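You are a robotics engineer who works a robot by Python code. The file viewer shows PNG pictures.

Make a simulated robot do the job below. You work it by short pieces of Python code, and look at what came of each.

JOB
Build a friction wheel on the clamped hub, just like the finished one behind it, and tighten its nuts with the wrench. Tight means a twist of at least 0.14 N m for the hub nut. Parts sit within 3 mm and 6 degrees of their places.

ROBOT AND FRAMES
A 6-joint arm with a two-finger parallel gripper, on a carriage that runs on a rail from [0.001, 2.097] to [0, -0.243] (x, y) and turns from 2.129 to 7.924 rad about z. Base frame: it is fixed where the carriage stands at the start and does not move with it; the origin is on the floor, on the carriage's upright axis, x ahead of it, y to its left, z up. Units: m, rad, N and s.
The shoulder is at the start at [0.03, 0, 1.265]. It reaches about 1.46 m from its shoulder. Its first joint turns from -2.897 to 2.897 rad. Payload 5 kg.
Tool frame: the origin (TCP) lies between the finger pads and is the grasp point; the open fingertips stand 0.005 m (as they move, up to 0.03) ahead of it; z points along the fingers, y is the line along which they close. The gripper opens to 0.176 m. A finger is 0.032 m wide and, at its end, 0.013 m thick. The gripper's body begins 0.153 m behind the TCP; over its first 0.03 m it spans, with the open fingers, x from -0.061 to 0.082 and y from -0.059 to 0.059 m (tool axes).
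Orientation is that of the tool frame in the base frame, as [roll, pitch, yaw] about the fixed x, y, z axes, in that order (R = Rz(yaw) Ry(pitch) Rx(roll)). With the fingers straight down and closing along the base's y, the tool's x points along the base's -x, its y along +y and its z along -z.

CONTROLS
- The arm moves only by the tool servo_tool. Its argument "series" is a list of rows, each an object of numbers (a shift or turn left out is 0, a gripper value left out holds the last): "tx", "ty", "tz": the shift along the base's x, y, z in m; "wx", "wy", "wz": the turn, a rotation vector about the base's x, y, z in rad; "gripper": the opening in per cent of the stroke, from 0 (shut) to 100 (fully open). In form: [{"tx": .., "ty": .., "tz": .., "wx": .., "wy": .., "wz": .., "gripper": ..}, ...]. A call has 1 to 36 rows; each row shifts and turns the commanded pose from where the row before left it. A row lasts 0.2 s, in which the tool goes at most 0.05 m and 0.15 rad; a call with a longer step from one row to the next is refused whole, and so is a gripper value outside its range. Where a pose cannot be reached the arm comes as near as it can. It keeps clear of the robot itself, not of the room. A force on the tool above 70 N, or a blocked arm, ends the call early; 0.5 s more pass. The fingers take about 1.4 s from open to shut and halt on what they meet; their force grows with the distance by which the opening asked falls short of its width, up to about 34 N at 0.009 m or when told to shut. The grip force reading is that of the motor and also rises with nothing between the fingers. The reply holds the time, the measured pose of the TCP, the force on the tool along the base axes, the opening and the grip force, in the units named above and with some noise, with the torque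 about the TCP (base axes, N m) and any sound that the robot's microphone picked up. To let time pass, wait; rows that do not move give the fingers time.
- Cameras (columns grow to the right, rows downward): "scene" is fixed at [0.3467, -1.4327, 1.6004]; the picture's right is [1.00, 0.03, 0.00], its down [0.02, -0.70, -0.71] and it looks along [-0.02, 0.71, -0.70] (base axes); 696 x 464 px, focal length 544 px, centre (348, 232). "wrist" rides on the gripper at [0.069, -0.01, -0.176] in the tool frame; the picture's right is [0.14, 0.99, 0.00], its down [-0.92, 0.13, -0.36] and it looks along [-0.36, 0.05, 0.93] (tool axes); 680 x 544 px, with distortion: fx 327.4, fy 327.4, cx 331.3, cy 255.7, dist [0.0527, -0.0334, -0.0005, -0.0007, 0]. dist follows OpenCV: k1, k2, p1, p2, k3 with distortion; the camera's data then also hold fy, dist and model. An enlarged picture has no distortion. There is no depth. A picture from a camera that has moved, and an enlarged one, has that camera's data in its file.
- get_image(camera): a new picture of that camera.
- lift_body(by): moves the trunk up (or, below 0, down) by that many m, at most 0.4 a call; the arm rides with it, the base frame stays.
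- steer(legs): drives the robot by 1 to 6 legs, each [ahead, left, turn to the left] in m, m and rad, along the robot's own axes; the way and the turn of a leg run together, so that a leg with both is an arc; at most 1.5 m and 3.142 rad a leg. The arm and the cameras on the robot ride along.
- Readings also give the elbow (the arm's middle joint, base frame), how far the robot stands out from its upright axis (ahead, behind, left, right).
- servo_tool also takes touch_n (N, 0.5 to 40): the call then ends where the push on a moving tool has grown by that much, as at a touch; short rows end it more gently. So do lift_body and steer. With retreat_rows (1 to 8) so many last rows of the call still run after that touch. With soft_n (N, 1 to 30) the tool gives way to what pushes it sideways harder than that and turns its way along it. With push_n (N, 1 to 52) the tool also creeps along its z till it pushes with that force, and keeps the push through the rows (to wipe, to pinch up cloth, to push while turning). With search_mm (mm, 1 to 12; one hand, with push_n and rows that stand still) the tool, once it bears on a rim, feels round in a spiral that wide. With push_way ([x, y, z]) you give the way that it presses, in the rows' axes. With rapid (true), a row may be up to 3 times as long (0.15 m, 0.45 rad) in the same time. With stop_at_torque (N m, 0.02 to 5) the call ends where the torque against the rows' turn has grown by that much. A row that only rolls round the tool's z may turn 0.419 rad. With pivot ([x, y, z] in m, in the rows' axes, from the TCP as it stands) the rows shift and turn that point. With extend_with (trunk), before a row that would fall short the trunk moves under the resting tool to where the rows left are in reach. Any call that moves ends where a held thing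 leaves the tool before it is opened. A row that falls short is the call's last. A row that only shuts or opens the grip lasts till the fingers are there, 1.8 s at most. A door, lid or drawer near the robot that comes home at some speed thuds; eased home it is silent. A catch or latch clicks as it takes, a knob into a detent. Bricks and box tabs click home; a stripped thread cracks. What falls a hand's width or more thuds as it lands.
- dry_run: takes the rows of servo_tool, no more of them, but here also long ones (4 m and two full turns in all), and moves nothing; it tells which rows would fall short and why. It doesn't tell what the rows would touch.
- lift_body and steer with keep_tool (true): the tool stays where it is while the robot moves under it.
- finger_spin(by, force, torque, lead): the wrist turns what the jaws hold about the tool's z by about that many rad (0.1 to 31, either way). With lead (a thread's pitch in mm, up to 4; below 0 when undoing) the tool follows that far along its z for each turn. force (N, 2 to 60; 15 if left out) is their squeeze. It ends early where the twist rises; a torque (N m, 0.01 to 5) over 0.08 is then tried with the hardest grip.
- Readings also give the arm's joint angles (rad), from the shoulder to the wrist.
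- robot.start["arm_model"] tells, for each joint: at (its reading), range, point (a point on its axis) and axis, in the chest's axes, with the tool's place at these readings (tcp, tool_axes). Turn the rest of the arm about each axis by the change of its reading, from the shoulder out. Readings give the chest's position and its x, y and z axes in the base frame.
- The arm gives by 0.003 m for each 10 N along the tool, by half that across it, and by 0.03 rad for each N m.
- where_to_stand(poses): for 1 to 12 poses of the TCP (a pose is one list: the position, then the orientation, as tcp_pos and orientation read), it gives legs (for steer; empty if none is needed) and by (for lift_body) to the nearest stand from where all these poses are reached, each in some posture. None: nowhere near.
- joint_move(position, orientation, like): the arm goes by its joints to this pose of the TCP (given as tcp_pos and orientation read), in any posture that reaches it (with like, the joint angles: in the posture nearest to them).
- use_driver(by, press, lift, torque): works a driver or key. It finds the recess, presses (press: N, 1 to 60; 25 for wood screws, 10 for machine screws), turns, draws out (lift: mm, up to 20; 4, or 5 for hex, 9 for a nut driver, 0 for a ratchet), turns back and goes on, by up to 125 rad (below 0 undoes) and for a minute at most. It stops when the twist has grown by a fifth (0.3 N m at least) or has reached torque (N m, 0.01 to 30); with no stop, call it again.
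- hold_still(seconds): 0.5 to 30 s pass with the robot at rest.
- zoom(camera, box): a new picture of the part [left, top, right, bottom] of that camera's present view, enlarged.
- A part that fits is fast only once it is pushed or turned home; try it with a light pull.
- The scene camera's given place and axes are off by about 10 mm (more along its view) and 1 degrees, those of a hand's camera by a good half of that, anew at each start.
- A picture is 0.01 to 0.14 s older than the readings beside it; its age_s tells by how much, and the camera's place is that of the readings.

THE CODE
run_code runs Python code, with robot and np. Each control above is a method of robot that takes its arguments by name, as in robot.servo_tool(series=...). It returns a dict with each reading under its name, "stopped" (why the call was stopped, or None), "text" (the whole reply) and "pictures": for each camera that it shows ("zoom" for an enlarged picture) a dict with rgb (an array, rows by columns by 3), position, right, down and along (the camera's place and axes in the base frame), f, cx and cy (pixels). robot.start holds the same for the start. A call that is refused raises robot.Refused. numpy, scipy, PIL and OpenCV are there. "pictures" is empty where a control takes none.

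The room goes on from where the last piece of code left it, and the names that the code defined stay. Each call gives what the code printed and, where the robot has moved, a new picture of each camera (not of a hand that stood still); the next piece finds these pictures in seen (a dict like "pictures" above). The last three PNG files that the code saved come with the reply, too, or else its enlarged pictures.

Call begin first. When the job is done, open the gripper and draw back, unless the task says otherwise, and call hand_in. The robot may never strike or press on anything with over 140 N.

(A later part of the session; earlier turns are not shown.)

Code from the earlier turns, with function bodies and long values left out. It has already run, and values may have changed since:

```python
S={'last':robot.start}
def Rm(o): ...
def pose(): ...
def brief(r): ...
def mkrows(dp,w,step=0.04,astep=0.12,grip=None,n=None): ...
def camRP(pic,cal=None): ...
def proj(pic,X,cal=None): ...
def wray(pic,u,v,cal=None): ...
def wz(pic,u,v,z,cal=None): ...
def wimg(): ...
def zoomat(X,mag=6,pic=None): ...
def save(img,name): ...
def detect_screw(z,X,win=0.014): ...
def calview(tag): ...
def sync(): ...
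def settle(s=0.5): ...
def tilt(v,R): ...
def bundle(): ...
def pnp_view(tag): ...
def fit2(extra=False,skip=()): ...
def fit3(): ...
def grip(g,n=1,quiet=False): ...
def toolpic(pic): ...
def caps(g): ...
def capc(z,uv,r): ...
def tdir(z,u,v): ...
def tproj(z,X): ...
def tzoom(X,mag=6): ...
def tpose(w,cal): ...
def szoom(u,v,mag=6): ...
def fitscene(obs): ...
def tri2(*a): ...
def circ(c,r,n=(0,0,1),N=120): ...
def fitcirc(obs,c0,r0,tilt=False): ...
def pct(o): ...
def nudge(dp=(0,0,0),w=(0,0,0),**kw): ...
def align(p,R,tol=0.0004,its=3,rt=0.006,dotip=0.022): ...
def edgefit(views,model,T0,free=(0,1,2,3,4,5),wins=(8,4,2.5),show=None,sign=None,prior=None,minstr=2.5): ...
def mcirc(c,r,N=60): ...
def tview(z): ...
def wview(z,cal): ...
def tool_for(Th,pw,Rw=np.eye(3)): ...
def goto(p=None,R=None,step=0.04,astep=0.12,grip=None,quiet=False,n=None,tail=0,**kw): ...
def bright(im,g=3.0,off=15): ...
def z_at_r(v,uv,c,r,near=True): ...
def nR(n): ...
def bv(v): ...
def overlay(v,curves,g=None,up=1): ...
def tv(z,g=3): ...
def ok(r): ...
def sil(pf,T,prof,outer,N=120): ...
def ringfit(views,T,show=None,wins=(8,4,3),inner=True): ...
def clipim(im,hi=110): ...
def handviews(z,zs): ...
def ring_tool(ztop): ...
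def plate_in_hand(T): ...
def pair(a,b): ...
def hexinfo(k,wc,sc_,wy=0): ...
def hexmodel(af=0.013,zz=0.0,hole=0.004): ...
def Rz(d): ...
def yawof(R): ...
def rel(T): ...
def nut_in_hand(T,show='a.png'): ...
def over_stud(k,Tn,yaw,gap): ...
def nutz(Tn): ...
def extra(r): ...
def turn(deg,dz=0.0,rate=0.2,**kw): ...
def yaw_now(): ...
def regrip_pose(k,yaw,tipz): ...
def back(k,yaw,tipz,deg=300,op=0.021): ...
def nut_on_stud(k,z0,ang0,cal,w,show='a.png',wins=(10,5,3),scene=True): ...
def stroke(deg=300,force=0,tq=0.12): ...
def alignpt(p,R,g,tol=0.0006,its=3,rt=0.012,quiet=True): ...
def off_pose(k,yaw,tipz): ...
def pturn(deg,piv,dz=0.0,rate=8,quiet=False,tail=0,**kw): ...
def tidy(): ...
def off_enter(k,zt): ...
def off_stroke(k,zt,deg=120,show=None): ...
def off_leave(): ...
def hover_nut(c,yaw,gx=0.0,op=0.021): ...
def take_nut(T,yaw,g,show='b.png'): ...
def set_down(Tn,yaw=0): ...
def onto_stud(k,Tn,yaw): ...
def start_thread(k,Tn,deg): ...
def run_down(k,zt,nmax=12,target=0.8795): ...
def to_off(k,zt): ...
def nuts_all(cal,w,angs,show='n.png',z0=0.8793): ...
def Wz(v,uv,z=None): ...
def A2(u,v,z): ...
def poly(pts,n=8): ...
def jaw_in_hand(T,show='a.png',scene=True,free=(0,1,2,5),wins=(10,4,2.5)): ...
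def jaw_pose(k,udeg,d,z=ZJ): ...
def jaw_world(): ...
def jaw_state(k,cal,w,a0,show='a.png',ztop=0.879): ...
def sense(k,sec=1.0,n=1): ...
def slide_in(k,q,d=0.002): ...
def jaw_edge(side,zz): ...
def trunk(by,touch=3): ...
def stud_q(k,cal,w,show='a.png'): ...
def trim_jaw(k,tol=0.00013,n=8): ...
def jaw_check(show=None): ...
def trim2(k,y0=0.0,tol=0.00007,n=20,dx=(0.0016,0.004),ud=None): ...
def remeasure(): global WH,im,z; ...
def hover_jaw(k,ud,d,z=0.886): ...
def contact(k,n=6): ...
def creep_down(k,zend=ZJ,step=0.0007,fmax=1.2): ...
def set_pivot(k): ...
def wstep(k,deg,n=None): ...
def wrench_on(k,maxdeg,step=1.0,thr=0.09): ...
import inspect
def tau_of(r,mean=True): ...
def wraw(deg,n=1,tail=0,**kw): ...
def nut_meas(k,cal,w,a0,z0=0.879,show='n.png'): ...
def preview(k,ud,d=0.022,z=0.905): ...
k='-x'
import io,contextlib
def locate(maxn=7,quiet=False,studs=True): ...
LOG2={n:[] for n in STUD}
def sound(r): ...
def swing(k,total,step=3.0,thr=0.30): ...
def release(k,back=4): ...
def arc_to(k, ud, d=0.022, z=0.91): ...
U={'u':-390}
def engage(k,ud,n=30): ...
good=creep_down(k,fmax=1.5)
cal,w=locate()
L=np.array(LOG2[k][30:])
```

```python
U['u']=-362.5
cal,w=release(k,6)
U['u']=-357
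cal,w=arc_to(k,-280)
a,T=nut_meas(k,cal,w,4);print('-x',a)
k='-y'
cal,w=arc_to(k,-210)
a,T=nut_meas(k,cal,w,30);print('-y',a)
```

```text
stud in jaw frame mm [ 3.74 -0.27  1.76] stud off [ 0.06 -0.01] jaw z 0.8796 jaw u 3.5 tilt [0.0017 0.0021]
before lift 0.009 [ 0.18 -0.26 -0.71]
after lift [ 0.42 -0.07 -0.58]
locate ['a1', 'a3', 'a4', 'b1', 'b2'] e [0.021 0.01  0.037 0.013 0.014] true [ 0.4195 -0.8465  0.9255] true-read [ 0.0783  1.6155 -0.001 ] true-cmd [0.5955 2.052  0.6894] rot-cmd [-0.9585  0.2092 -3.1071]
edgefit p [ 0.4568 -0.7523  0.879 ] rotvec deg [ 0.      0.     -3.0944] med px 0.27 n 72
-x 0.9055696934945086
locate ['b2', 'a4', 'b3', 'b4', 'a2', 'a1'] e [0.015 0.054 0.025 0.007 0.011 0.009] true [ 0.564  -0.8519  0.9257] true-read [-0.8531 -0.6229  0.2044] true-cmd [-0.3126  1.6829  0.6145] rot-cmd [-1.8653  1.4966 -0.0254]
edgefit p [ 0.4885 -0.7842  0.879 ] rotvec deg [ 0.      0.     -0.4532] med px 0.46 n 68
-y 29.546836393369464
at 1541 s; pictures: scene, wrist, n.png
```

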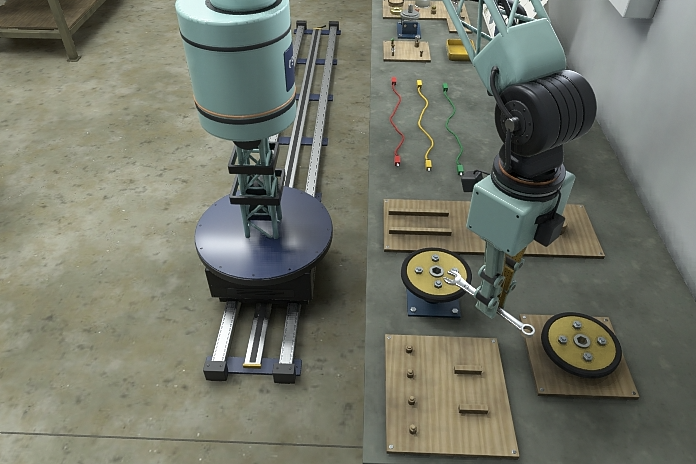

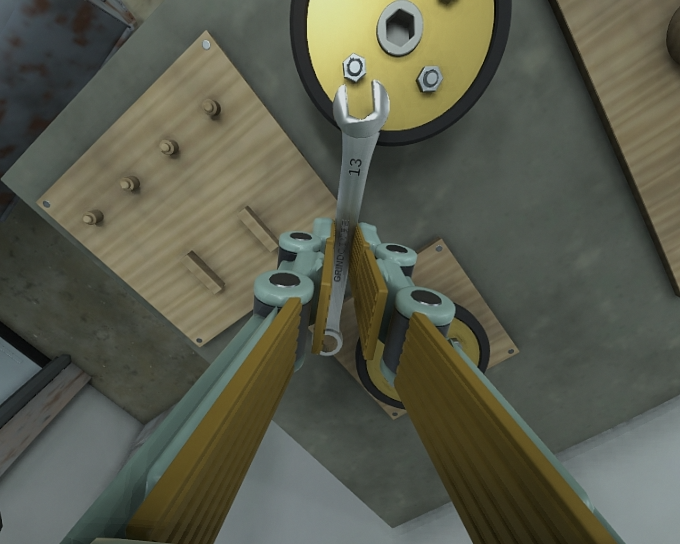

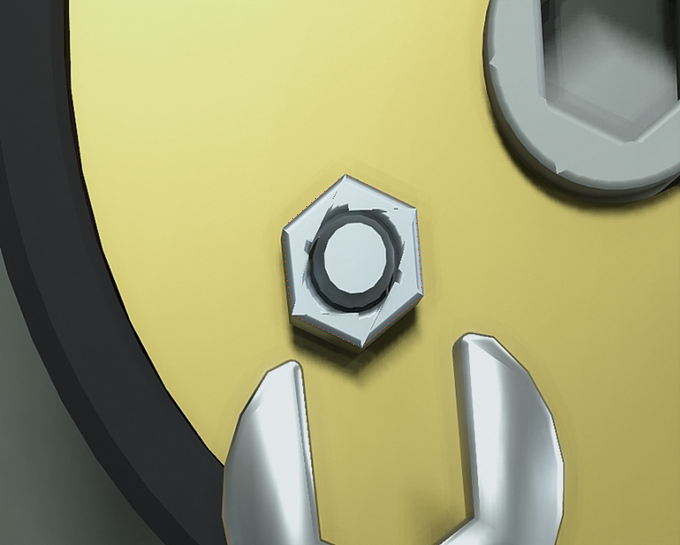

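```python
def drop_in(k):
    cal,w=locate(maxn=5,quiet=True);q=stud_q(k,cal,w,None);sg=np.sign(q[1]+0.00003)
    for i in range(8):
        Rj,Oj=jaw_world()
        r=nudge(Rj[:,1]*0.0003*sg,quiet=True);tau,F,T=sense(k,0.7,1)
        cal,w=locate(maxn=5,quiet=True);q=stud_q(k,cal,w,None);print('  drop',F.round(2))
        if F[2]<-0.2 and jaw_world()[1][2]<0.8842: return True
        if F[2]<-0.2: return True
        if F[2]>2.5: nudge([0,0,0.002],quiet=True);return False
        if q[1]*sg<-0.00012: sg=-sg
    return False
def engage(k,ud,n=16,tol=0.00012):
    buf=io.StringIO()
    with contextlib.redirect_stdout(buf):
        preview(k,ud,0.005,0.897)
        hover_jaw(k,ud,0.005)
        q=trim2(k,-0.00004,tol=tol,dx=(0.0043,0.006),n=n)
        if q is None: q=trim2(k,-0.00004,tol=0.00025,dx=(0.0043,0.006),n=n)
    L=buf.getvalue().strip().split('\n');print(len(L),'lines;',L[-1])
    if q is None: print('trim failed');return False
    for att in range(3):
        buf=io.StringIO()
        with contextlib.redirect_stdout(buf):
            good=creep_down(k,fmax=1.0 if att==0 else 1.5)
        L=buf.getvalue().strip().split('\n');print('\n'.join(L[-2:]))
        if good: break
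        if not drop_in(k): print('drop failed');return False
    if not good: print('creep failed');return False
    cal,w=locate(quiet=True);q=stud_q(k,cal,w,None);Rj,Oj=jaw_world()
    r=nudge(Rj[:,0]*(q[0]-0.0039)+Rj[:,1]*q[1]*0.7+[0,0,0.8798-Oj[2]],quiet=True);settle(0.6)
    cal,w=locate(quiet=True);q=stud_q(k,cal,w,'a.png');set_pivot(k);U['u']=ud
    print(sense(k,0.6,1));return True
good=engage(k,-210.4);print(good)
```

```text
15 lines; stud in jaw frame mm [ 5.46 -0.03 -4.19] stud off [-0.02  0.08] jaw z 0.8856 jaw u 149.7 tilt [0.001  0.0014]
stud in jaw frame mm [ 5.56 -0.23  1.57] stud off [-0.01  0.08] jaw z 0.8798 jaw u 149.7 tilt [0.0011 0.0013]
   F [ 0.05 -0.2  -0.75] None
stud in jaw frame mm [ 5.56 -0.24  1.5 ] stud off [-0.03  0.06] jaw z 0.8799 jaw u 149.7 tilt [0.0012 0.0011]
stud in jaw frame mm [3.45 0.04 1.95] stud off [-0.02  0.03] jaw z 0.8794 jaw u 149.8 tilt [0.0018 0.0009]
(np.float64(0.018457450348626465), array([-0.23, -0.64, -0.82]), array([0.03, 0.01, 0.07]))
True
at 1570 s; pictures: scene, wrist, b.png, a.png
```

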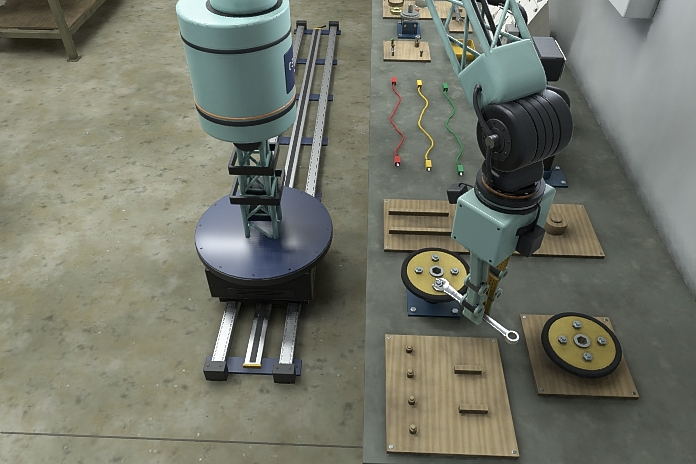

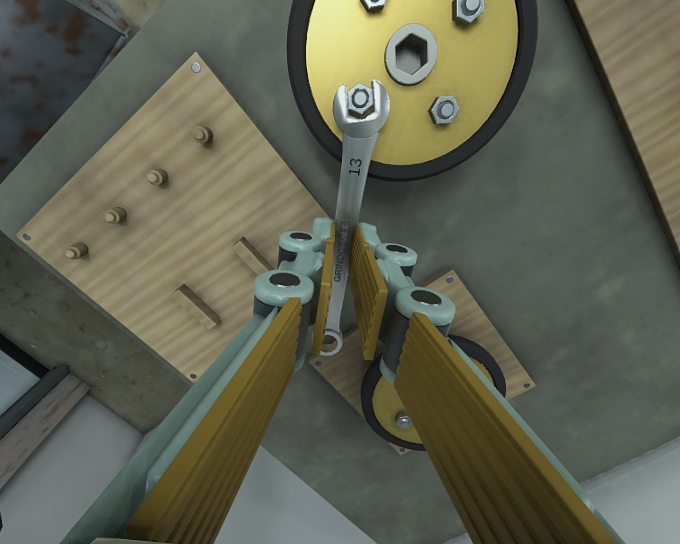

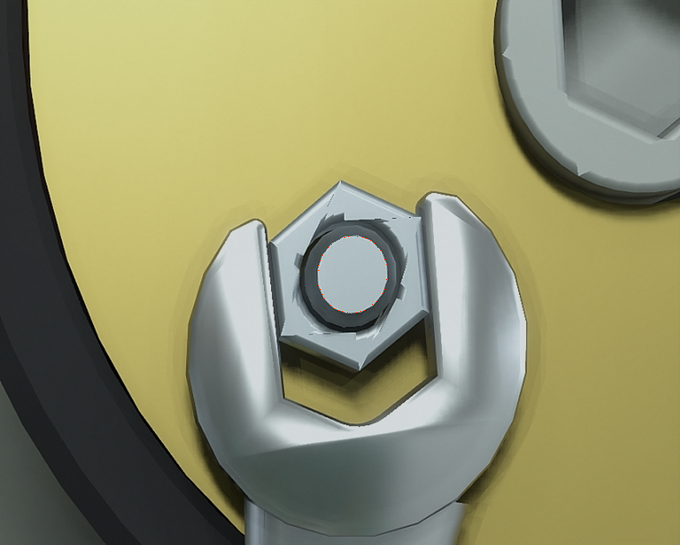

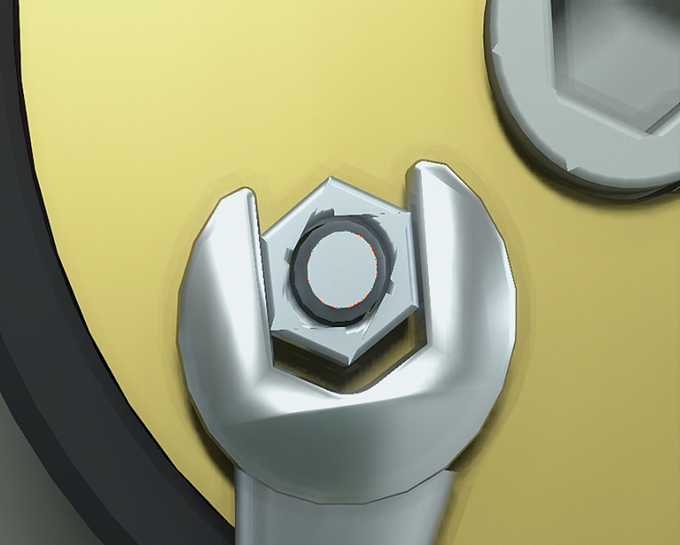

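```python
def swing(k,total,step=3.0,thr=0.27):
    a0=S['ang'];out=[];done=False
    while a0-S['ang']<total-1e-6:
        r=wraw(-step,1);t0,f0,z0=tau_of(r,False);s=sound(r)
        r2=settle(0.5);t1,f1,z1=tau_of(r2);s+=sound(r2);U['u']-=step
        F=np.array(r2['mean force'])
        LOG2[k].append((S['ang'],t0,t1,f1,z1,F[2]))
        out.append(f'{S["ang"]:.0f}: {t0:.2f} {t1:.2f} (F{np.hypot(F[0],F[1]):.1f},{F[2]:.1f})')
        if s: out.append(str(s));done=True;break
        if np.linalg.norm(F)>9 or abs(F[2]+0.7)>2.5: out.append('big force');done=True;break
        H=np.array(LOG2[k][-5:])
        if t1>0.45 or (len(H)>=5 and H[:,2].mean()>0.205 and H[:,1].mean()>0.24): out.append('TIGHT');done=True;break
    print(' | '.join(out));return done
def swings(k,total,part=40):
    while total>1:
        t=min(part,total);t=3*np.floor(t/3+1e-6)
        if t<3: break
        set_pivot(k);done=swing(k,t);total-=t
        cal,w=locate(quiet=True);q=stud_q(k,cal,w,'a.png')
        if done: return True
        Rj,Oj=jaw_world()
        if q[0]<0.0028 or q[0]>0.0045 or Oj[2]>0.8806 or Oj[2]<0.879:
            nudge(Rj[:,0]*(q[0]-0.0037)+[0,0,0.8798-Oj[2]],quiet=True);settle(0.6);cal,w=locate(quiet=True);q=stud_q(k,cal,w,'a.png')
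    return False
print(swings(k,123,42),U)
```

```text
147: -0.01 -0.01 (F0.6,-0.8) | 144: 0.09 0.05 (F1.1,-0.7) | 141: -0.03 -0.01 (F1.4,-0.9) | 138: -0.05 -0.04 (F0.7,-0.8) | 135: -0.01 -0.02 (F1.6,-0.8) | 132: 0.04 -0.02 (F2.3,-0.8) | 129: 0.02 0.01 (F1.0,-0.5) | 126: 0.05 -0.00 (F1.5,-0.7) | 123: 0.03 -0.00 (F0.9,-0.7) | 120: 0.00 0.01 (F0.7,-0.9) | 117: 0.05 -0.02 (F1.6,0.1) | 114: 0.04 0.04 (F0.7,-0.6) | 111: -0.03 -0.04 (F0.6,-0.9) | 108: -0.02 -0.03 (F0.5,-0.8)
stud in jaw frame mm [3.27 0.02 1.64] stud off [-0.04  0.04] jaw z 0.8798 jaw u 107.7 tilt [-0.0046 -0.0024]
105: -0.05 0.02 (F0.7,-0.7) | 102: 0.04 -0.01 (F0.4,-0.8) | 99: -0.04 -0.03 (F0.2,-0.7) | 96: 0.07 -0.00 (F0.8,-1.1) | 93: -0.02 0.02 (F0.7,-1.0) | 90: 0.04 -0.07 (F0.4,-1.0) | 87: 0.07 -0.02 (F0.4,-0.9) | 84: -0.01 -0.04 (F0.8,-0.7) | 81: 0.12 0.01 (F0.3,-0.5) | 78: -0.02 -0.02 (F0.2,-0.7) | 75: -0.02 -0.00 (F1.7,-1.1) | 72: 0.01 0.05 (F0.3,-0.1) | 69: 0.01 -0.03 (F1.1,-0.9) | 66: -0.06 0.00 (F0.3,-0.6)
stud in jaw frame mm [2.37 0.07 1.87] stud off [-0.06  0.02] jaw z 0.8795 jaw u 65.7 tilt [-0.0078 -0.0002]
stud in jaw frame mm [3.2  0.06 1.18] stud off [-0.02  0.02] jaw z 0.8802 jaw u 65.9 tilt [-0.0068 -0.0011]
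63: 0.02 0.01 (F1.0,-1.1) | 60: 0.02 0.01 (F0.7,-0.9) | 57: 0.10 0.08 (F1.7,-1.1) | 54: -0.02 0.01 (F0.8,-0.6) | 51: -0.01 -0.00 (F1.6,-0.4) | 48: 0.03 -0.02 (F2.2,-1.1) | 45: 0.04 -0.01 (F2.2,-0.3) | 42: -0.00 -0.03 (F1.1,-1.1) | 39: 0.10 0.06 (F1.5,-0.8) | 36: -0.09 0.01 (F1.9,-0.8) | 33: 0.07 0.03 (F1.6,-0.6) | 30: 0.02 0.01 (F2.1,-0.8) | 27: 0.08 -0.09 (F3.0,-1.1)
stud in jaw frame mm [3.1  0.31 1.13] stud off [-0.01 -0.01] jaw z 0.8803 jaw u 26.9 tilt [-0.0024  0.001 ]
False {'u': -333.4}
at 1617 s; pictures: scene, wrist, a.png
```

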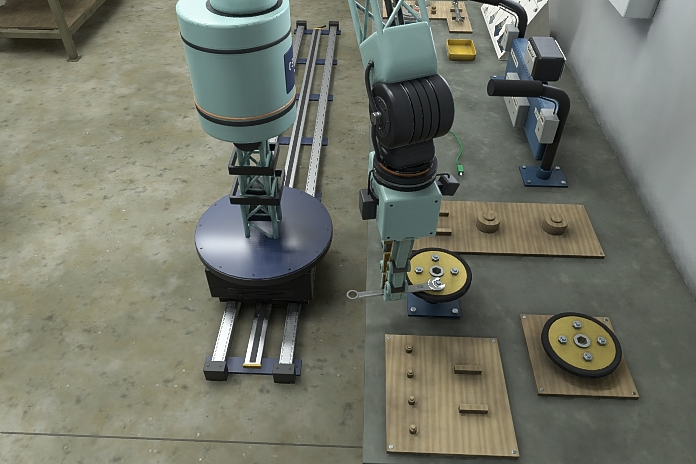

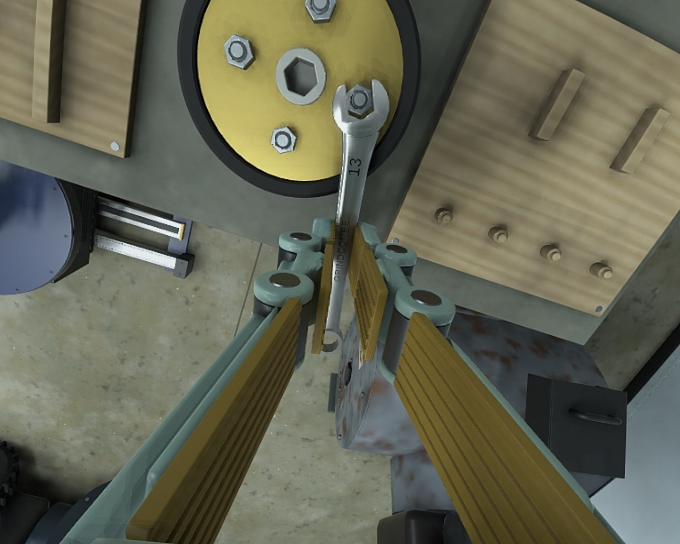

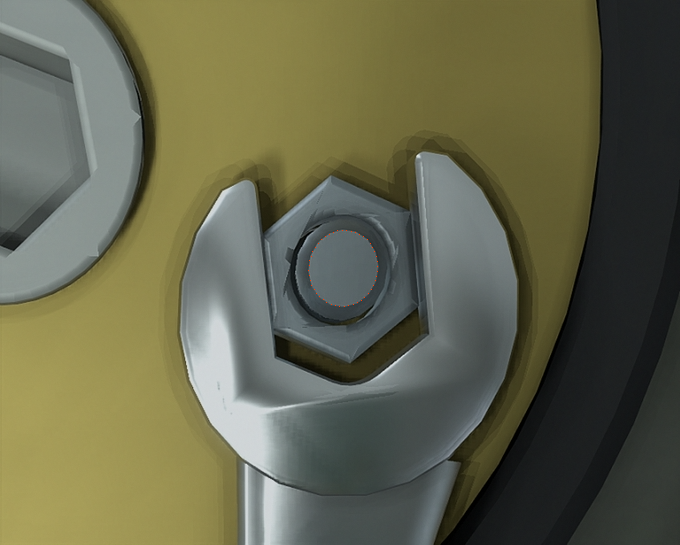

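```python
def release(k,back=4):
    if back: set_pivot(k);wraw(back,back,2);U['u']+=back
    for i in range(5):
        tau,F,T=sense(k,0.7,1)
        if np.hypot(F[0],F[1])<1.0: break
        nudge(np.r_[F[:2],0]*0.00022,quiet=True)
    cal,w=locate(quiet=True);q=stud_q(k,cal,w,None);print('before lift',round(tau,3),F.round(2))
    r=nudge([0,0,0.009],step=0.001,touch_n=3,quiet=True);assert ok(r),r['stopped']
    tau,F,T=sense(k,0.6,1);print('after lift',F.round(2));assert np.linalg.norm(F-[0,0,-0.7])<1.0
    r=nudge([0,0,0.021],step=0.01,quiet=True);settle(0.5);return locate(quiet=True)
cal,w=release(k,0)
cal,w=arc_to(k,-212)
a,T=nut_meas(k,cal,w,28);print('-y',a)
good=engage(k,a-240);print(good)
```

```text
stud in jaw frame mm [3.23 0.16 1.42] stud off [-0.02 -0.01] jaw z 0.88 jaw u 26.7 tilt [-0.0039  0.0043]
before lift 0.007 [-0.6   0.76 -0.78]
after lift [-0.35 -0.23 -0.87]
locate ['b2', 'a4', 'b4', 'a2', 'a1'] e [0.008 0.021 0.013 0.009 0.008] true [ 0.5621 -0.8547  0.9265] true-read [-0.4692 -0.315   0.6074] true-cmd [0.4882 1.3733 0.896 ] rot-cmd [-3.5806  2.742   2.0809]
edgefit p [ 0.4884 -0.7843  0.879 ] rotvec deg [ 0.      0.     -0.6211] med px 0.34 n 67
-y 27.378938885402313
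5 lines; stud in jaw frame mm [ 5.45  0.07 -4.36] stud off [-0.04  0.06] jaw z 0.8857 jaw u 147.5 tilt [0.0048 0.0031]
stud in jaw frame mm [ 5.21  0.16 -2.75] stud off [-0.05  0.06] jaw z 0.8841 jaw u 147.5 tilt [0.0073 0.0002]
   F [ 0.31 -0.12  0.78] None
stud in jaw frame mm [ 5.21  0.17 -2.74] stud off [-0.06  0.05] jaw z 0.8841 jaw u 147.5 tilt [0.0073 0.0002]
stud in jaw frame mm [ 5.26 -0.38 -2.19] stud off [-0.08  0.06] jaw z 0.8836 jaw u 147.5 tilt [0.0044 0.0029]
  drop [ 0.16  0.6  -0.73]
stud in jaw frame mm [ 5.38 -0.33  1.51] stud off [-0.04  0.04] jaw z 0.8799 jaw u 147.5 tilt [0.0049 0.003 ]
   F [-0.24  0.19 -0.96] None
stud in jaw frame mm [ 5.38 -0.33  1.5 ] stud off [-0.04  0.03] jaw z 0.8799 jaw u 147.5 tilt [0.0048 0.0029]
stud in jaw frame mm [ 4.03 -0.13  1.8 ] stud off [-0.03  0.05] jaw z 0.8796 jaw u 147.5 tilt [0.005 0.003]
(np.float64(0.025229123440013296), array([ 0.24,  0.18, -0.7 ]), array([-0.01,  0.  ,  0.  ]))
True
at 1651 s; pictures: scene, wrist, n.png, b.png, a.png
```

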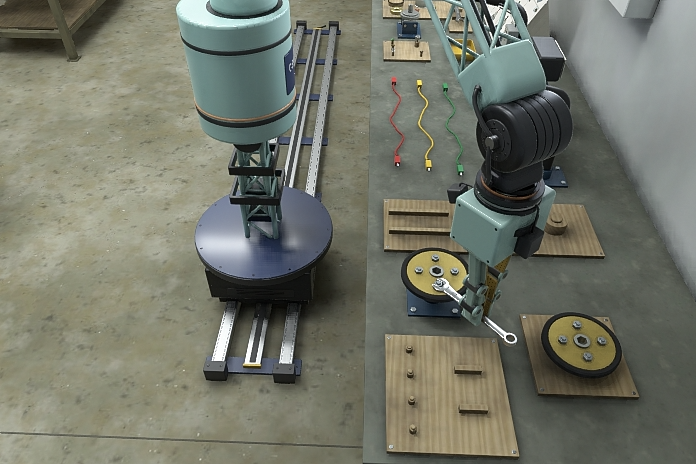

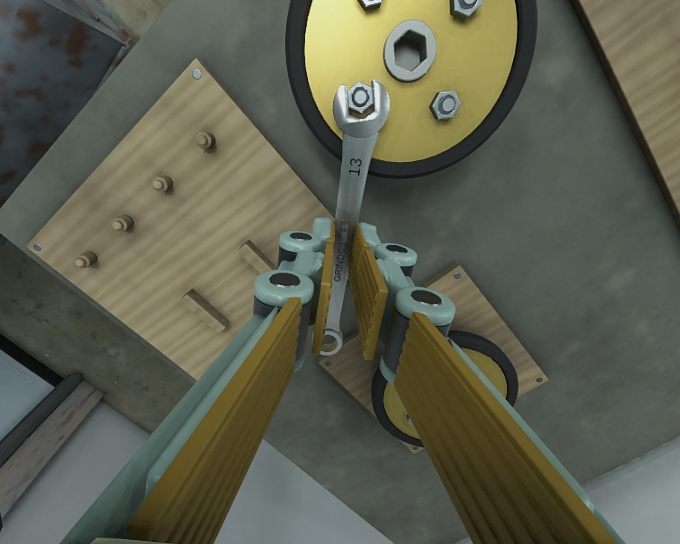

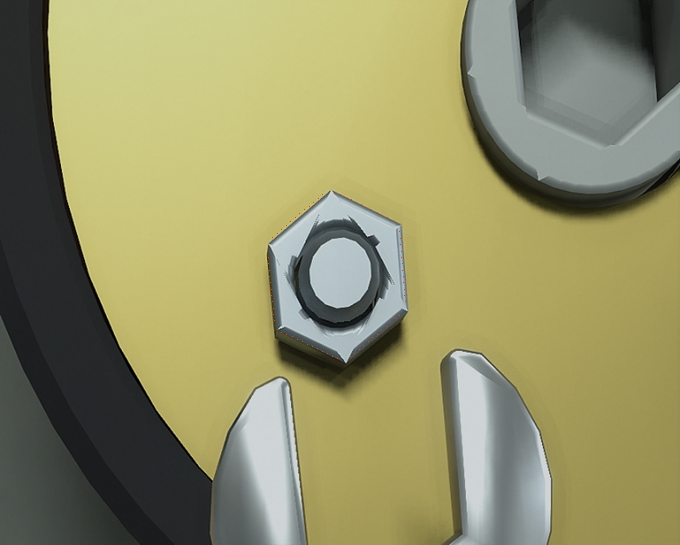

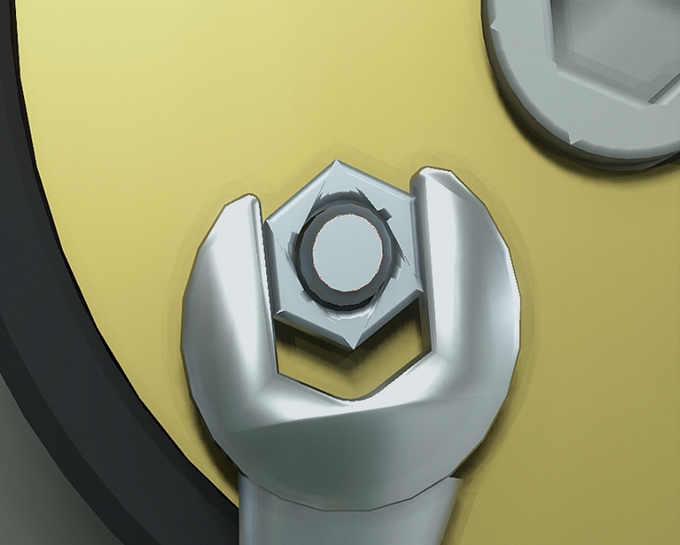

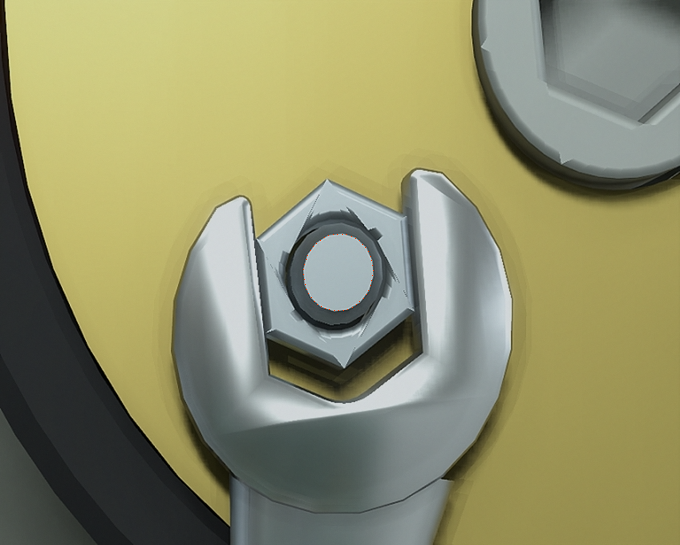

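```python
n0=len(LOG2[k])
print(swings(k,120,42),U)
L=np.array(LOG2[k][n0:]);
for i in range(0,len(L)-2,4): print(L[i:i+4,:3].mean(0).round(3))
```

```text
145: -0.02 0.01 (F0.8,-0.7) | 142: 0.04 -0.02 (F0.3,-0.8) | 139: 0.04 -0.02 (F0.5,-0.3) | 136: -0.08 -0.01 (F1.6,-0.8) | 133: 0.03 0.02 (F0.4,-0.7) | 130: 0.05 0.00 (F0.3,-0.3) | 127: 0.06 0.01 (F0.4,-0.3) | 124: 0.01 -0.03 (F0.2,-0.5) | 121: 0.01 -0.02 (F0.5,-0.6) | 118: 0.10 -0.02 (F1.0,-0.5) | 115: 0.01 -0.01 (F0.7,-0.6) | 112: 0.01 0.04 (F1.0,-0.8) | 109: 0.01 0.04 (F0.8,-0.7) | 106: 0.15 0.04 (F1.0,-0.1)
stud in jaw frame mm [ 3.68 -0.15  1.91] stud off [0.02 0.09] jaw z 0.8795 jaw u 105.2 tilt [0.0066 0.0002]
102: 0.10 0.05 (F0.6,-0.3) | 99: 0.02 0.05 (F1.0,-2.0) | 96: 0.00 -0.00 (F0.2,-0.7) | 93: 0.10 0.06 (F0.6,-0.2) | 90: 0.19 0.01 (F0.8,-0.9) | 87: 0.10 0.11 (F1.7,-0.5) | 84: 0.04 0.01 (F0.7,-1.0) | 81: 0.16 -0.01 (F1.7,-1.8) | 78: 0.01 0.04 (F0.7,-0.9) | 75: 0.04 0.05 (F1.2,-0.2) | 72: 0.09 -0.04 (F0.8,-0.5) | 69: 0.11 0.05 (F2.2,-0.7) | 66: 0.22 0.13 (F1.2,-0.7) | 63: 0.13 0.12 (F0.7,-1.3)
stud in jaw frame mm [3.79 0.06 1.61] stud off [-0.02  0.  ] jaw z 0.8798 jaw u 63.1 tilt [ 0.0086 -0.0007]
60: 0.07 0.09 (F1.2,-1.1) | 57: 0.21 0.02 (F0.8,-1.1) | 54: 0.06 0.10 (F2.4,0.1) | 51: 0.16 0.11 (F3.4,-0.5) | 48: 0.14 0.18 (F3.0,-0.5) | 45: 0.13 0.05 (F1.7,-1.3) | 42: 0.14 0.14 (F1.2,-1.8) | 39: 0.09 0.08 (F0.1,-1.3) | 36: 0.30 0.13 (F1.7,-1.3) | 33: 0.37 0.22 (F3.1,-0.8) | 30: 0.18 0.29 (F2.8,-0.8) | 27: 0.28 0.18 (F2.4,-0.8)
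stud in jaw frame mm [ 3.33 -0.02  2.02] stud off [-0.03 -0.  ] jaw z 0.8794 jaw u 26.9 tilt [ 0.0023 -0.0048]
False {'u': np.float64(-332.6210611145977)}
[140.026  -0.006  -0.007]
[128.026   0.038  -0.   ]
[116.026   0.034  -0.002]
[103.843   0.071   0.046]
[91.659  0.098  0.044]
[79.659  0.061  0.022]
[67.659  0.136  0.066]
[55.642  0.126  0.081]
[43.642  0.124  0.112]
[31.642  0.283  0.208]
at 1695 s; pictures: scene, wrist, a.png
```

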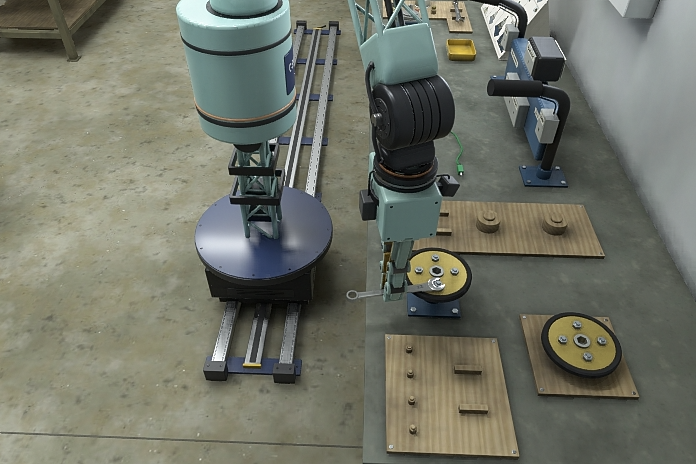

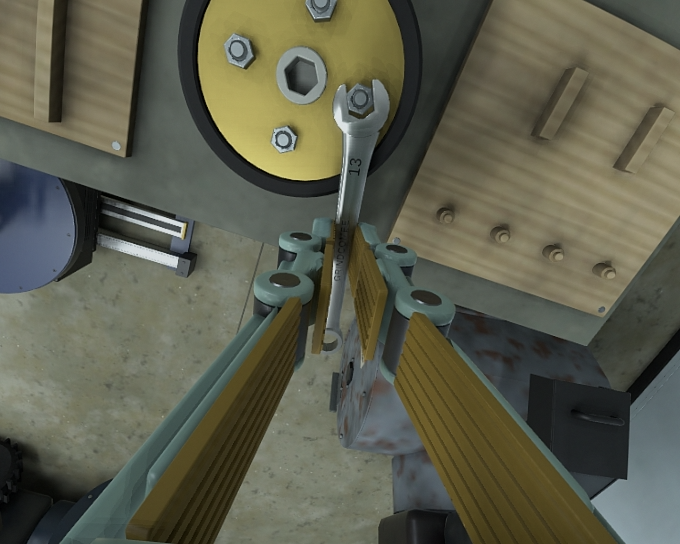

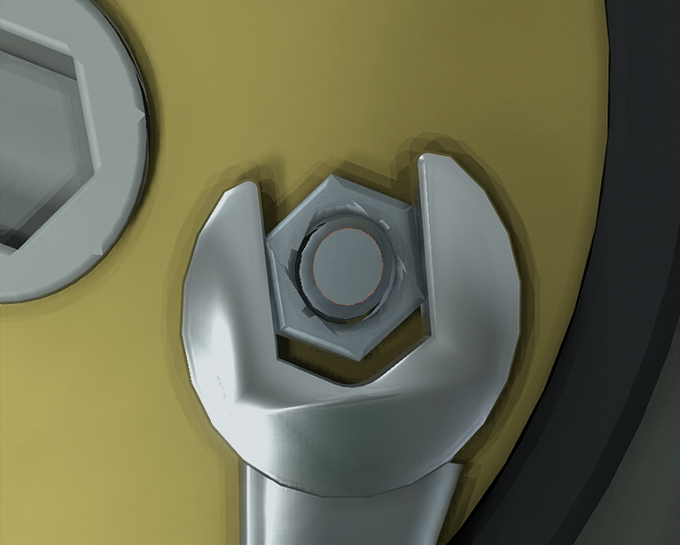

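```python
set_pivot(k);swing(k,3);swing(k,3);swing(k,3)
cal,w=locate(quiet=True);q=stud_q(k,cal,w,'a.png')
cal,w=release(k,6)
cal,w=arc_to(k,-260)
a,T=nut_meas(k,cal,w,22);print('-y',a)
```

```text
24: 0.20 0.11 (F0.8,-1.3)
21: 0.26 0.27 (F2.5,-1.4) | TIGHT
18: 0.26 0.21 (F1.4,-1.5)
stud in jaw frame mm [3.27 0.13 1.9 ] stud off [-0.02  0.  ] jaw z 0.8795 jaw u 18.5 tilt [0.0038 0.0011]
stud in jaw frame mm [ 3.32 -0.2   1.47] stud off [-0.03  0.01] jaw z 0.8799 jaw u 24.5 tilt [ 0.0033 -0.0048]
before lift 0.005 [-0.13  0.16 -0.71]
after lift [-0.03 -0.14 -0.72]
locate ['a2', 'a3', 'b1', 'b2', 'b3'] e [0.016 0.025 0.019 0.018 0.011] true [ 0.4845 -0.886   0.9263] true-read [-0.0951  0.6238  0.9695] true-cmd [-0.8838  1.7628  1.0204] rot-cmd [-3.6238 -0.49   -3.0502]
edgefit p [ 0.4886 -0.7844  0.879 ] rotvec deg [0.     0.     0.0984] med px 0.52 n 72
-y 22.098397485135116
at 1710 s; pictures: scene, wrist, a.png, n.png
```

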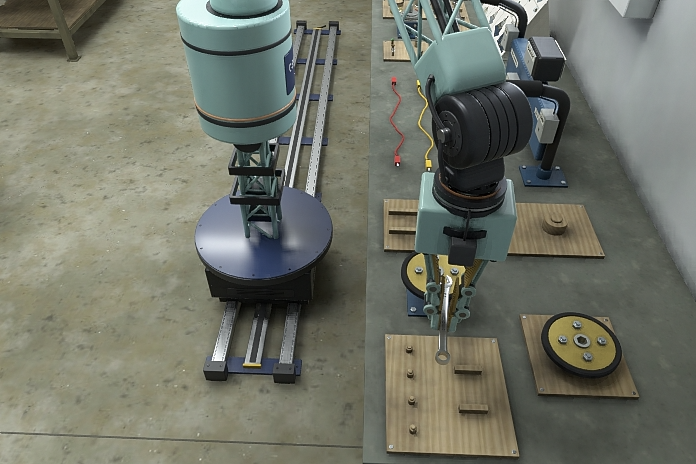

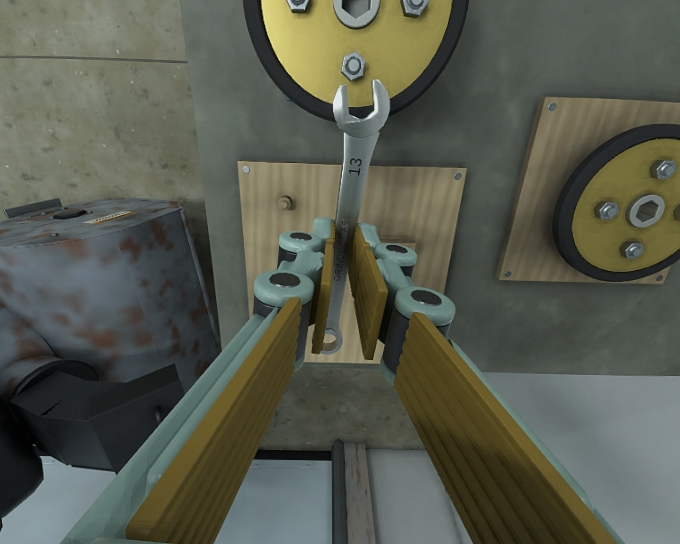

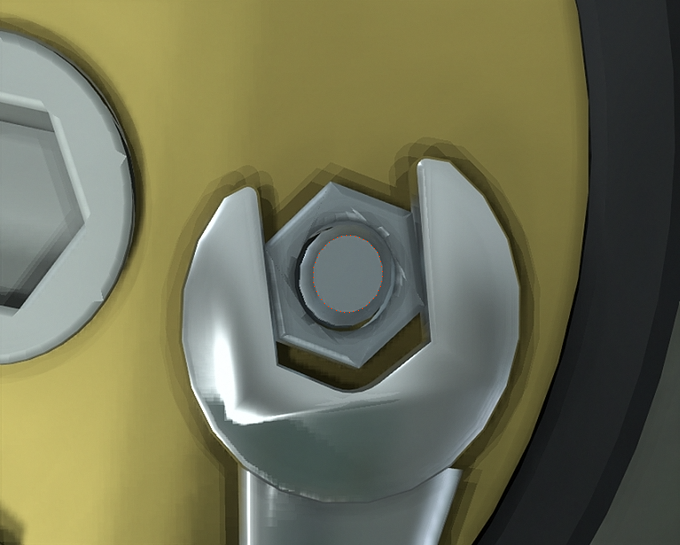

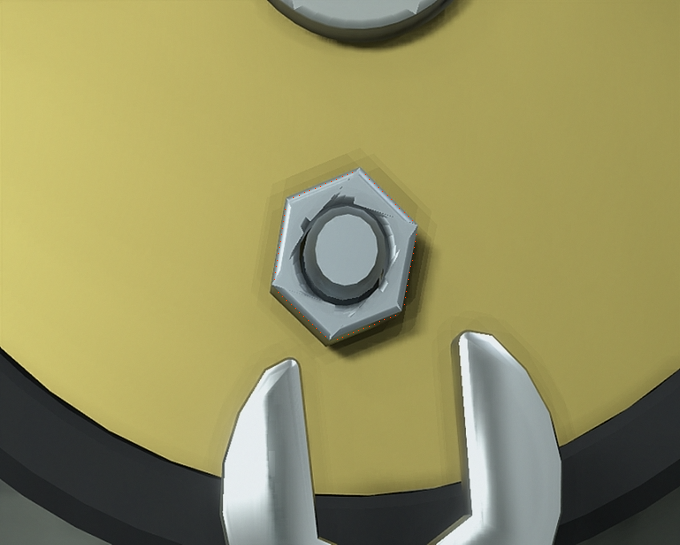

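```python
FINAL={'-x':0.9,'-y':22.1}
src=inspect.getsource(engage).replace('-0.00004','-0.00012');exec(src)
src=inspect.getsource(drop_in).replace('q[1]+0.00003','q[1]+0.00012').replace('q[1]*sg<-0.00012','(q[1]+0.00012)*sg<-0.00015');exec(src)
k='+y'
cal,w=arc_to(k,-90,z=0.915)
a,T=nut_meas(k,cal,w,30);print('+y',a,S['last']['joint angles'])
```

```text
locate ['c2', 'c1', 'c4', '+x', '+y'] e [0.024 0.025 0.013 0.028 0.025] true [ 0.5102 -0.6216  0.9294] true-read [0.9121 0.6338 0.9394] true-cmd [ 0.4474  0.8886 -0.3195] rot-cmd [-0.7526 -3.3093  1.4797]
edgefit p [ 0.4888 -0.7204  0.879 ] rotvec deg [0.     0.     0.5009] med px 0.29 n 72
+y 30.500933598720557 [0.918, 0.822, 0.0, 1.777, 0.017, 0.553, -2.232]
at 1719 s; pictures: scene, wrist, n.png
```

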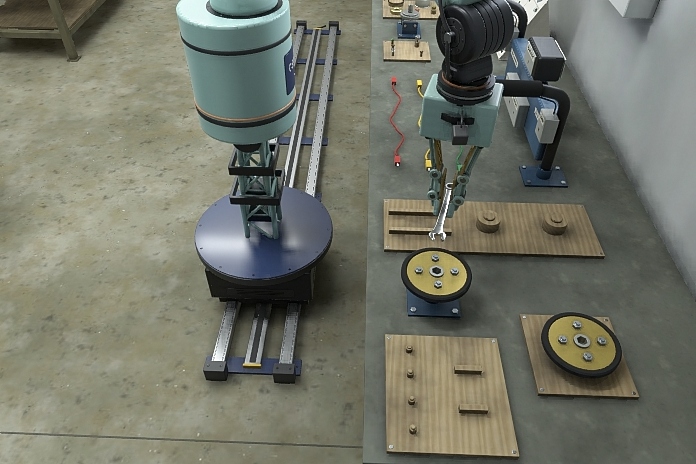

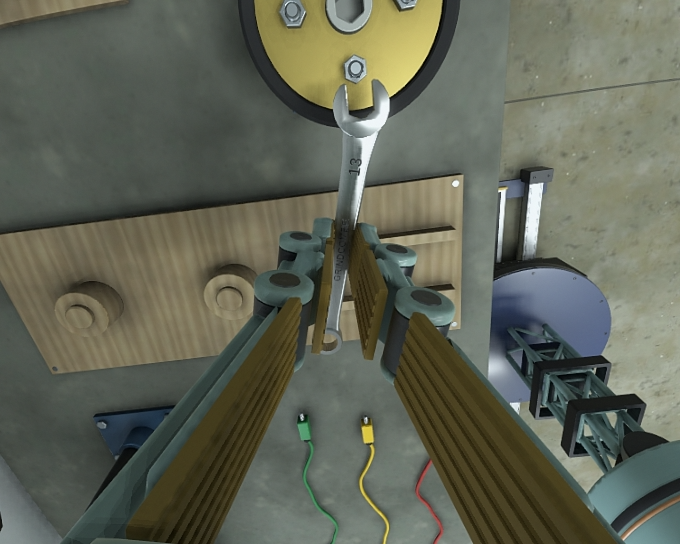

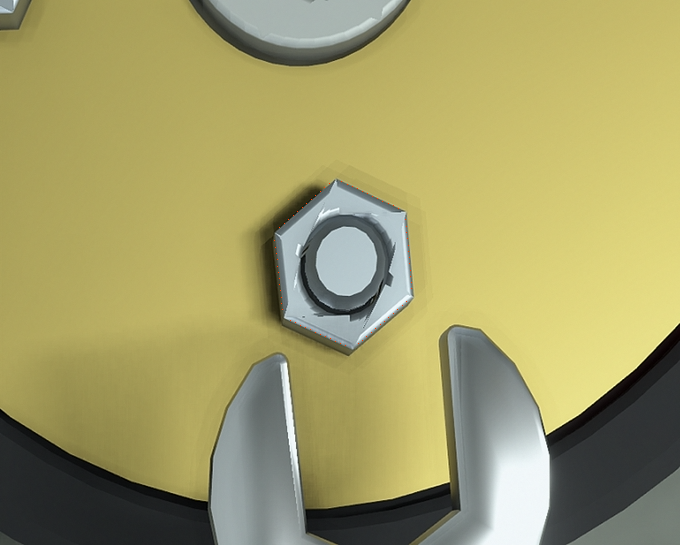

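```python
good=engage(k,a-120);print(good)
if good:
    print(swings(k,66,33),U)
```

```text
4 lines; stud in jaw frame mm [ 4.67 -0.15 -5.01] stud off [-0.02 -0.01] jaw z 0.8864 jaw u -89.4 tilt [0.0024 0.0007]
stud in jaw frame mm [ 4.83 -0.11  0.9 ] stud off [-0.03 -0.  ] jaw z 0.8805 jaw u -89.4 tilt [0.0024 0.0009]
   F [ 0.01 -0.07 -0.78] None
stud in jaw frame mm [ 4.83 -0.11  0.9 ] stud off [-0.03 -0.  ] jaw z 0.8805 jaw u -89.4 tilt [0.0023 0.0009]
stud in jaw frame mm [ 3.85 -0.14  2.05] stud off [-0.02  0.02] jaw z 0.8793 jaw u -89.4 tilt [0.0023 0.0015]
(np.float64(0.025520624894312255), array([-0.08, -0.05, -0.64]), array([-0.02,  0.03,  0.02]))
True
-92: 0.03 -0.03 (F0.4,-0.7) | -95: -0.07 -0.04 (F0.4,-0.8) | -98: -0.03 0.03 (F0.5,-1.0) | -101: 0.04 0.04 (F0.8,-0.9) | -104: 0.04 -0.02 (F0.8,-1.0) | -107: 0.03 -0.03 (F0.1,-0.6) | -110: 0.13 0.02 (F0.1,-0.4) | -113: 0.05 0.07 (F1.5,-0.7) | -116: -0.05 -0.00 (F0.5,0.4) | -119: 0.10 -0.02 (F0.4,-0.8) | -122: -0.04 0.01 (F0.5,-0.5)
stud in jaw frame mm [ 3.9  -0.12  2.4 ] stud off [-0.04  0.06] jaw z 0.879 jaw u -122.5 tilt [-0.0007 -0.003 ]
-125: 0.06 -0.00 (F0.3,-0.9) | -128: 0.03 -0.01 (F0.2,-0.8) | -131: -0.08 -0.01 (F0.4,-0.4) | -134: 0.04 -0.00 (F0.3,-0.5) | -137: 0.06 0.01 (F0.1,-0.8) | -140: 0.10 -0.03 (F0.1,-0.6) | -143: 0.09 -0.02 (F0.3,-0.7) | -146: -0.02 -0.05 (F0.1,-0.5) | -149: 0.14 0.00 (F1.0,-0.2) | -152: 0.03 -0.02 (F0.2,-0.5) | -155: 0.11 -0.04 (F0.4,-0.8)
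stud in jaw frame mm [ 3.42 -0.13  1.87] stud off [-0.07  0.06] jaw z 0.8795 jaw u -155.5 tilt [-0.0014 -0.0012]
False {'u': np.float64(-155.49906640127944)}
at 1759 s; pictures: scene, wrist, b.png, a.png
```

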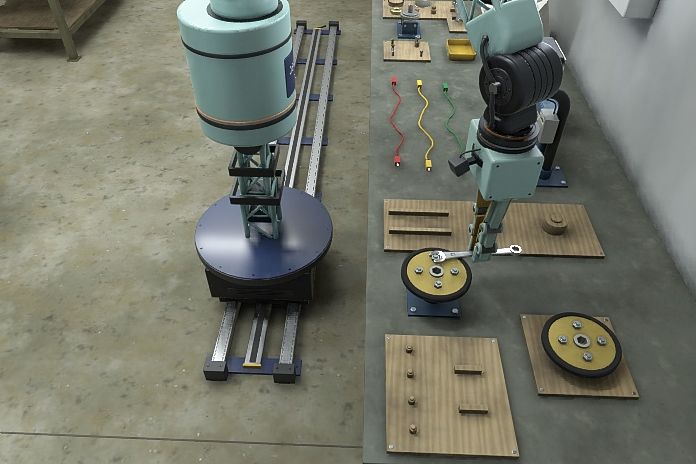

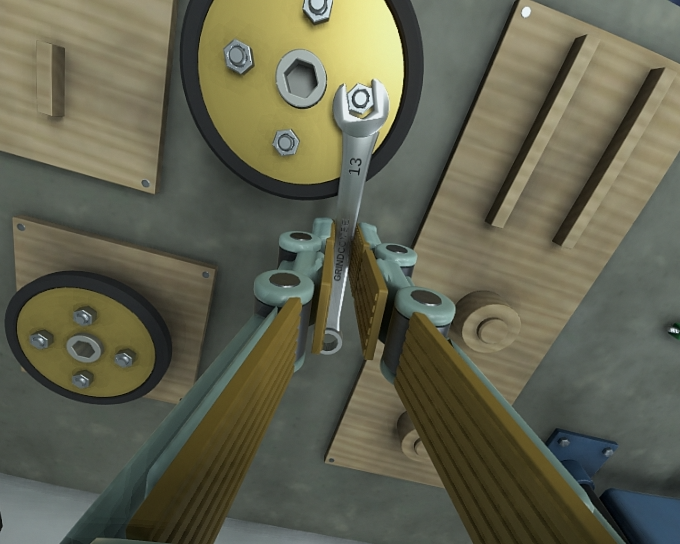

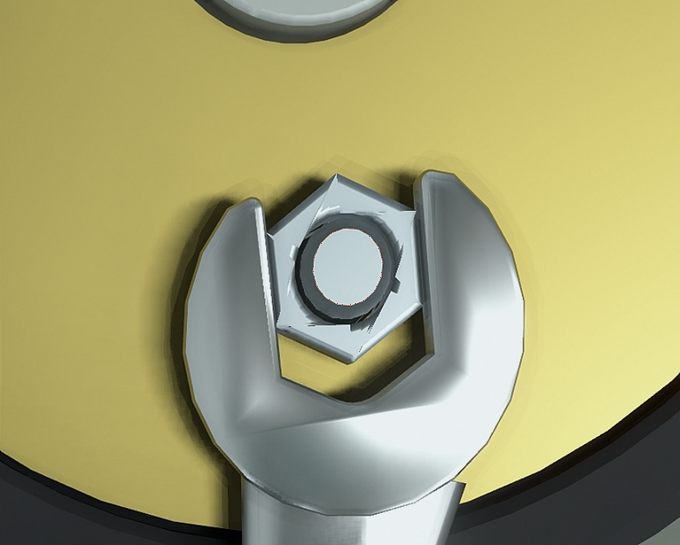

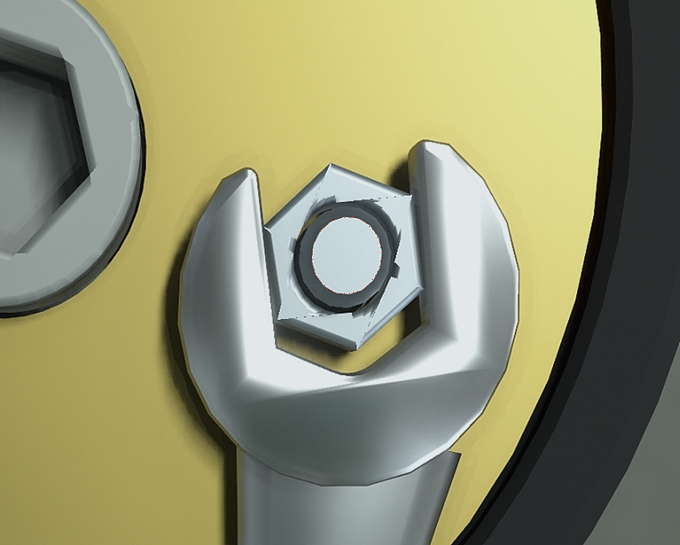

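```python
def cycle(k,back,backdeg=60,endu=-155.5):
    cal,w=release(k,back)
    ud=U['u']+backdeg
    cal,w=arc_to(k,ud)
    a,T=nut_meas(k,cal,w,ud%60);ud=ud+((a-ud+30)%60-30);print('nut',a,'engage at',ud)
    if not engage(k,ud): return None
    n0=len(LOG2[k]);d=swings(k,ud-endu+1,33)
    L=np.array(LOG2[k][n0:])
    print([tuple(L[i:i+4,:3].mean(0).round(2).tolist()) for i in range(0,len(L)-1,4)],U)
    return d
print(cycle(k,2))
```

```text
stud in jaw frame mm [ 3.96 -0.04  1.51] stud off [-0.07  0.05] jaw z 0.8799 jaw u -153.6 tilt [-0.0028  0.0004]
before lift 0.021 [ 0.17 -0.44 -0.83]
after lift [-0.54 -0.09 -0.48]
locate ['c2', 'c1', 'c4', '+x', '+y'] e [0.03  0.015 0.015 0.024 0.021] true [ 0.5165 -0.622   0.926 ] true-read [ 0.4574 -0.0506  1.2469] true-cmd [1.3707 0.6978 0.0657] rot-cmd [2.7528 4.3479 0.0713]
edgefit p [ 0.4888 -0.7204  0.879 ] rotvec deg [0.     0.     1.2041] med px 0.18 n 72
nut 27.705074681731446 engage at -92.29492531826855
14 lines; stud in jaw frame mm [ 5.06 -0.03 -4.35] stud off [-0.08  0.08] jaw z 0.8857 jaw u -92.4 tilt [-0.0057  0.0017]
stud in jaw frame mm [ 5.3  -0.15  1.09] stud off [-0.09  0.06] jaw z 0.8803 jaw u -92.4 tilt [-0.0057  0.0017]
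   F [-0.33  0.12 -0.74] None
stud in jaw frame mm [ 5.3  -0.15  1.08] stud off [-0.1   0.07] jaw z 0.8803 jaw u -92.4 tilt [-0.0057  0.0017]
stud in jaw frame mm [ 4.3  -0.23  1.32] stud off [-0.06  0.08] jaw z 0.8801 jaw u -92.4 tilt [-0.0056  0.0016]
(np.float64(0.017610625530163966), array([ 0.32,  0.15, -0.64]), array([ 0.02, -0.01,  0.04]))
-95: -0.07 0.01 (F0.4,-0.5) | -98: -0.02 -0.01 (F0.3,-0.7) | -101: -0.01 0.04 (F1.0,-0.8) | -104: 0.04 0.04 (F0.3,-0.3) | -107: 0.03 0.01 (F0.2,-0.8) | -110: 0.10 0.11 (F1.4,-0.7) | -113: 0.05 0.03 (F1.7,-1.1) | -116: 0.01 0.04 (F0.7,-1.1) | -119: 0.20 0.04 (F2.0,-0.5) | -122: 0.12 -0.01 (F1.2,-0.6) | -125: 0.12 -0.02 (F0.3,-0.9)
stud in jaw frame mm [ 3.81 -0.32  1.98] stud off [-0.08  0.07] jaw z 0.8794 jaw u -125.2 tilt [-0.0029  0.0049]
-128: -0.04 0.02 (F0.2,-0.7) | -131: 0.11 -0.05 (F1.2,-0.3) | -134: -0.17 0.01 (F0.7,-0.5) | -137: 0.20 0.08 (F0.2,-0.5) | -140: 0.12 0.07 (F0.5,-1.1) | -143: -0.01 -0.01 (F0.4,-0.1) | -146: 0.14 -0.01 (F0.2,0.2) | -149: 0.05 0.03 (F1.3,-0.4) | -152: 0.16 0.10 (F0.9,-0.7) | -155: 0.20 0.02 (F1.2,-0.5)
stud in jaw frame mm [ 3.72 -0.03  1.66] stud off [-0.08  0.01] jaw z 0.8797 jaw u -155.6 tilt [-0.0025  0.0035]
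[(-99.91, -0.01, 0.02), (-111.91, 0.05, 0.05), (-123.86, 0.1, 0.01), (-135.69, 0.07, 0.03), (-147.69, 0.08, 0.03)] {'u': np.float64(-155.29492531826855)}
False
at 1817 s; pictures: scene, wrist, n.png, b.png, a.png
```

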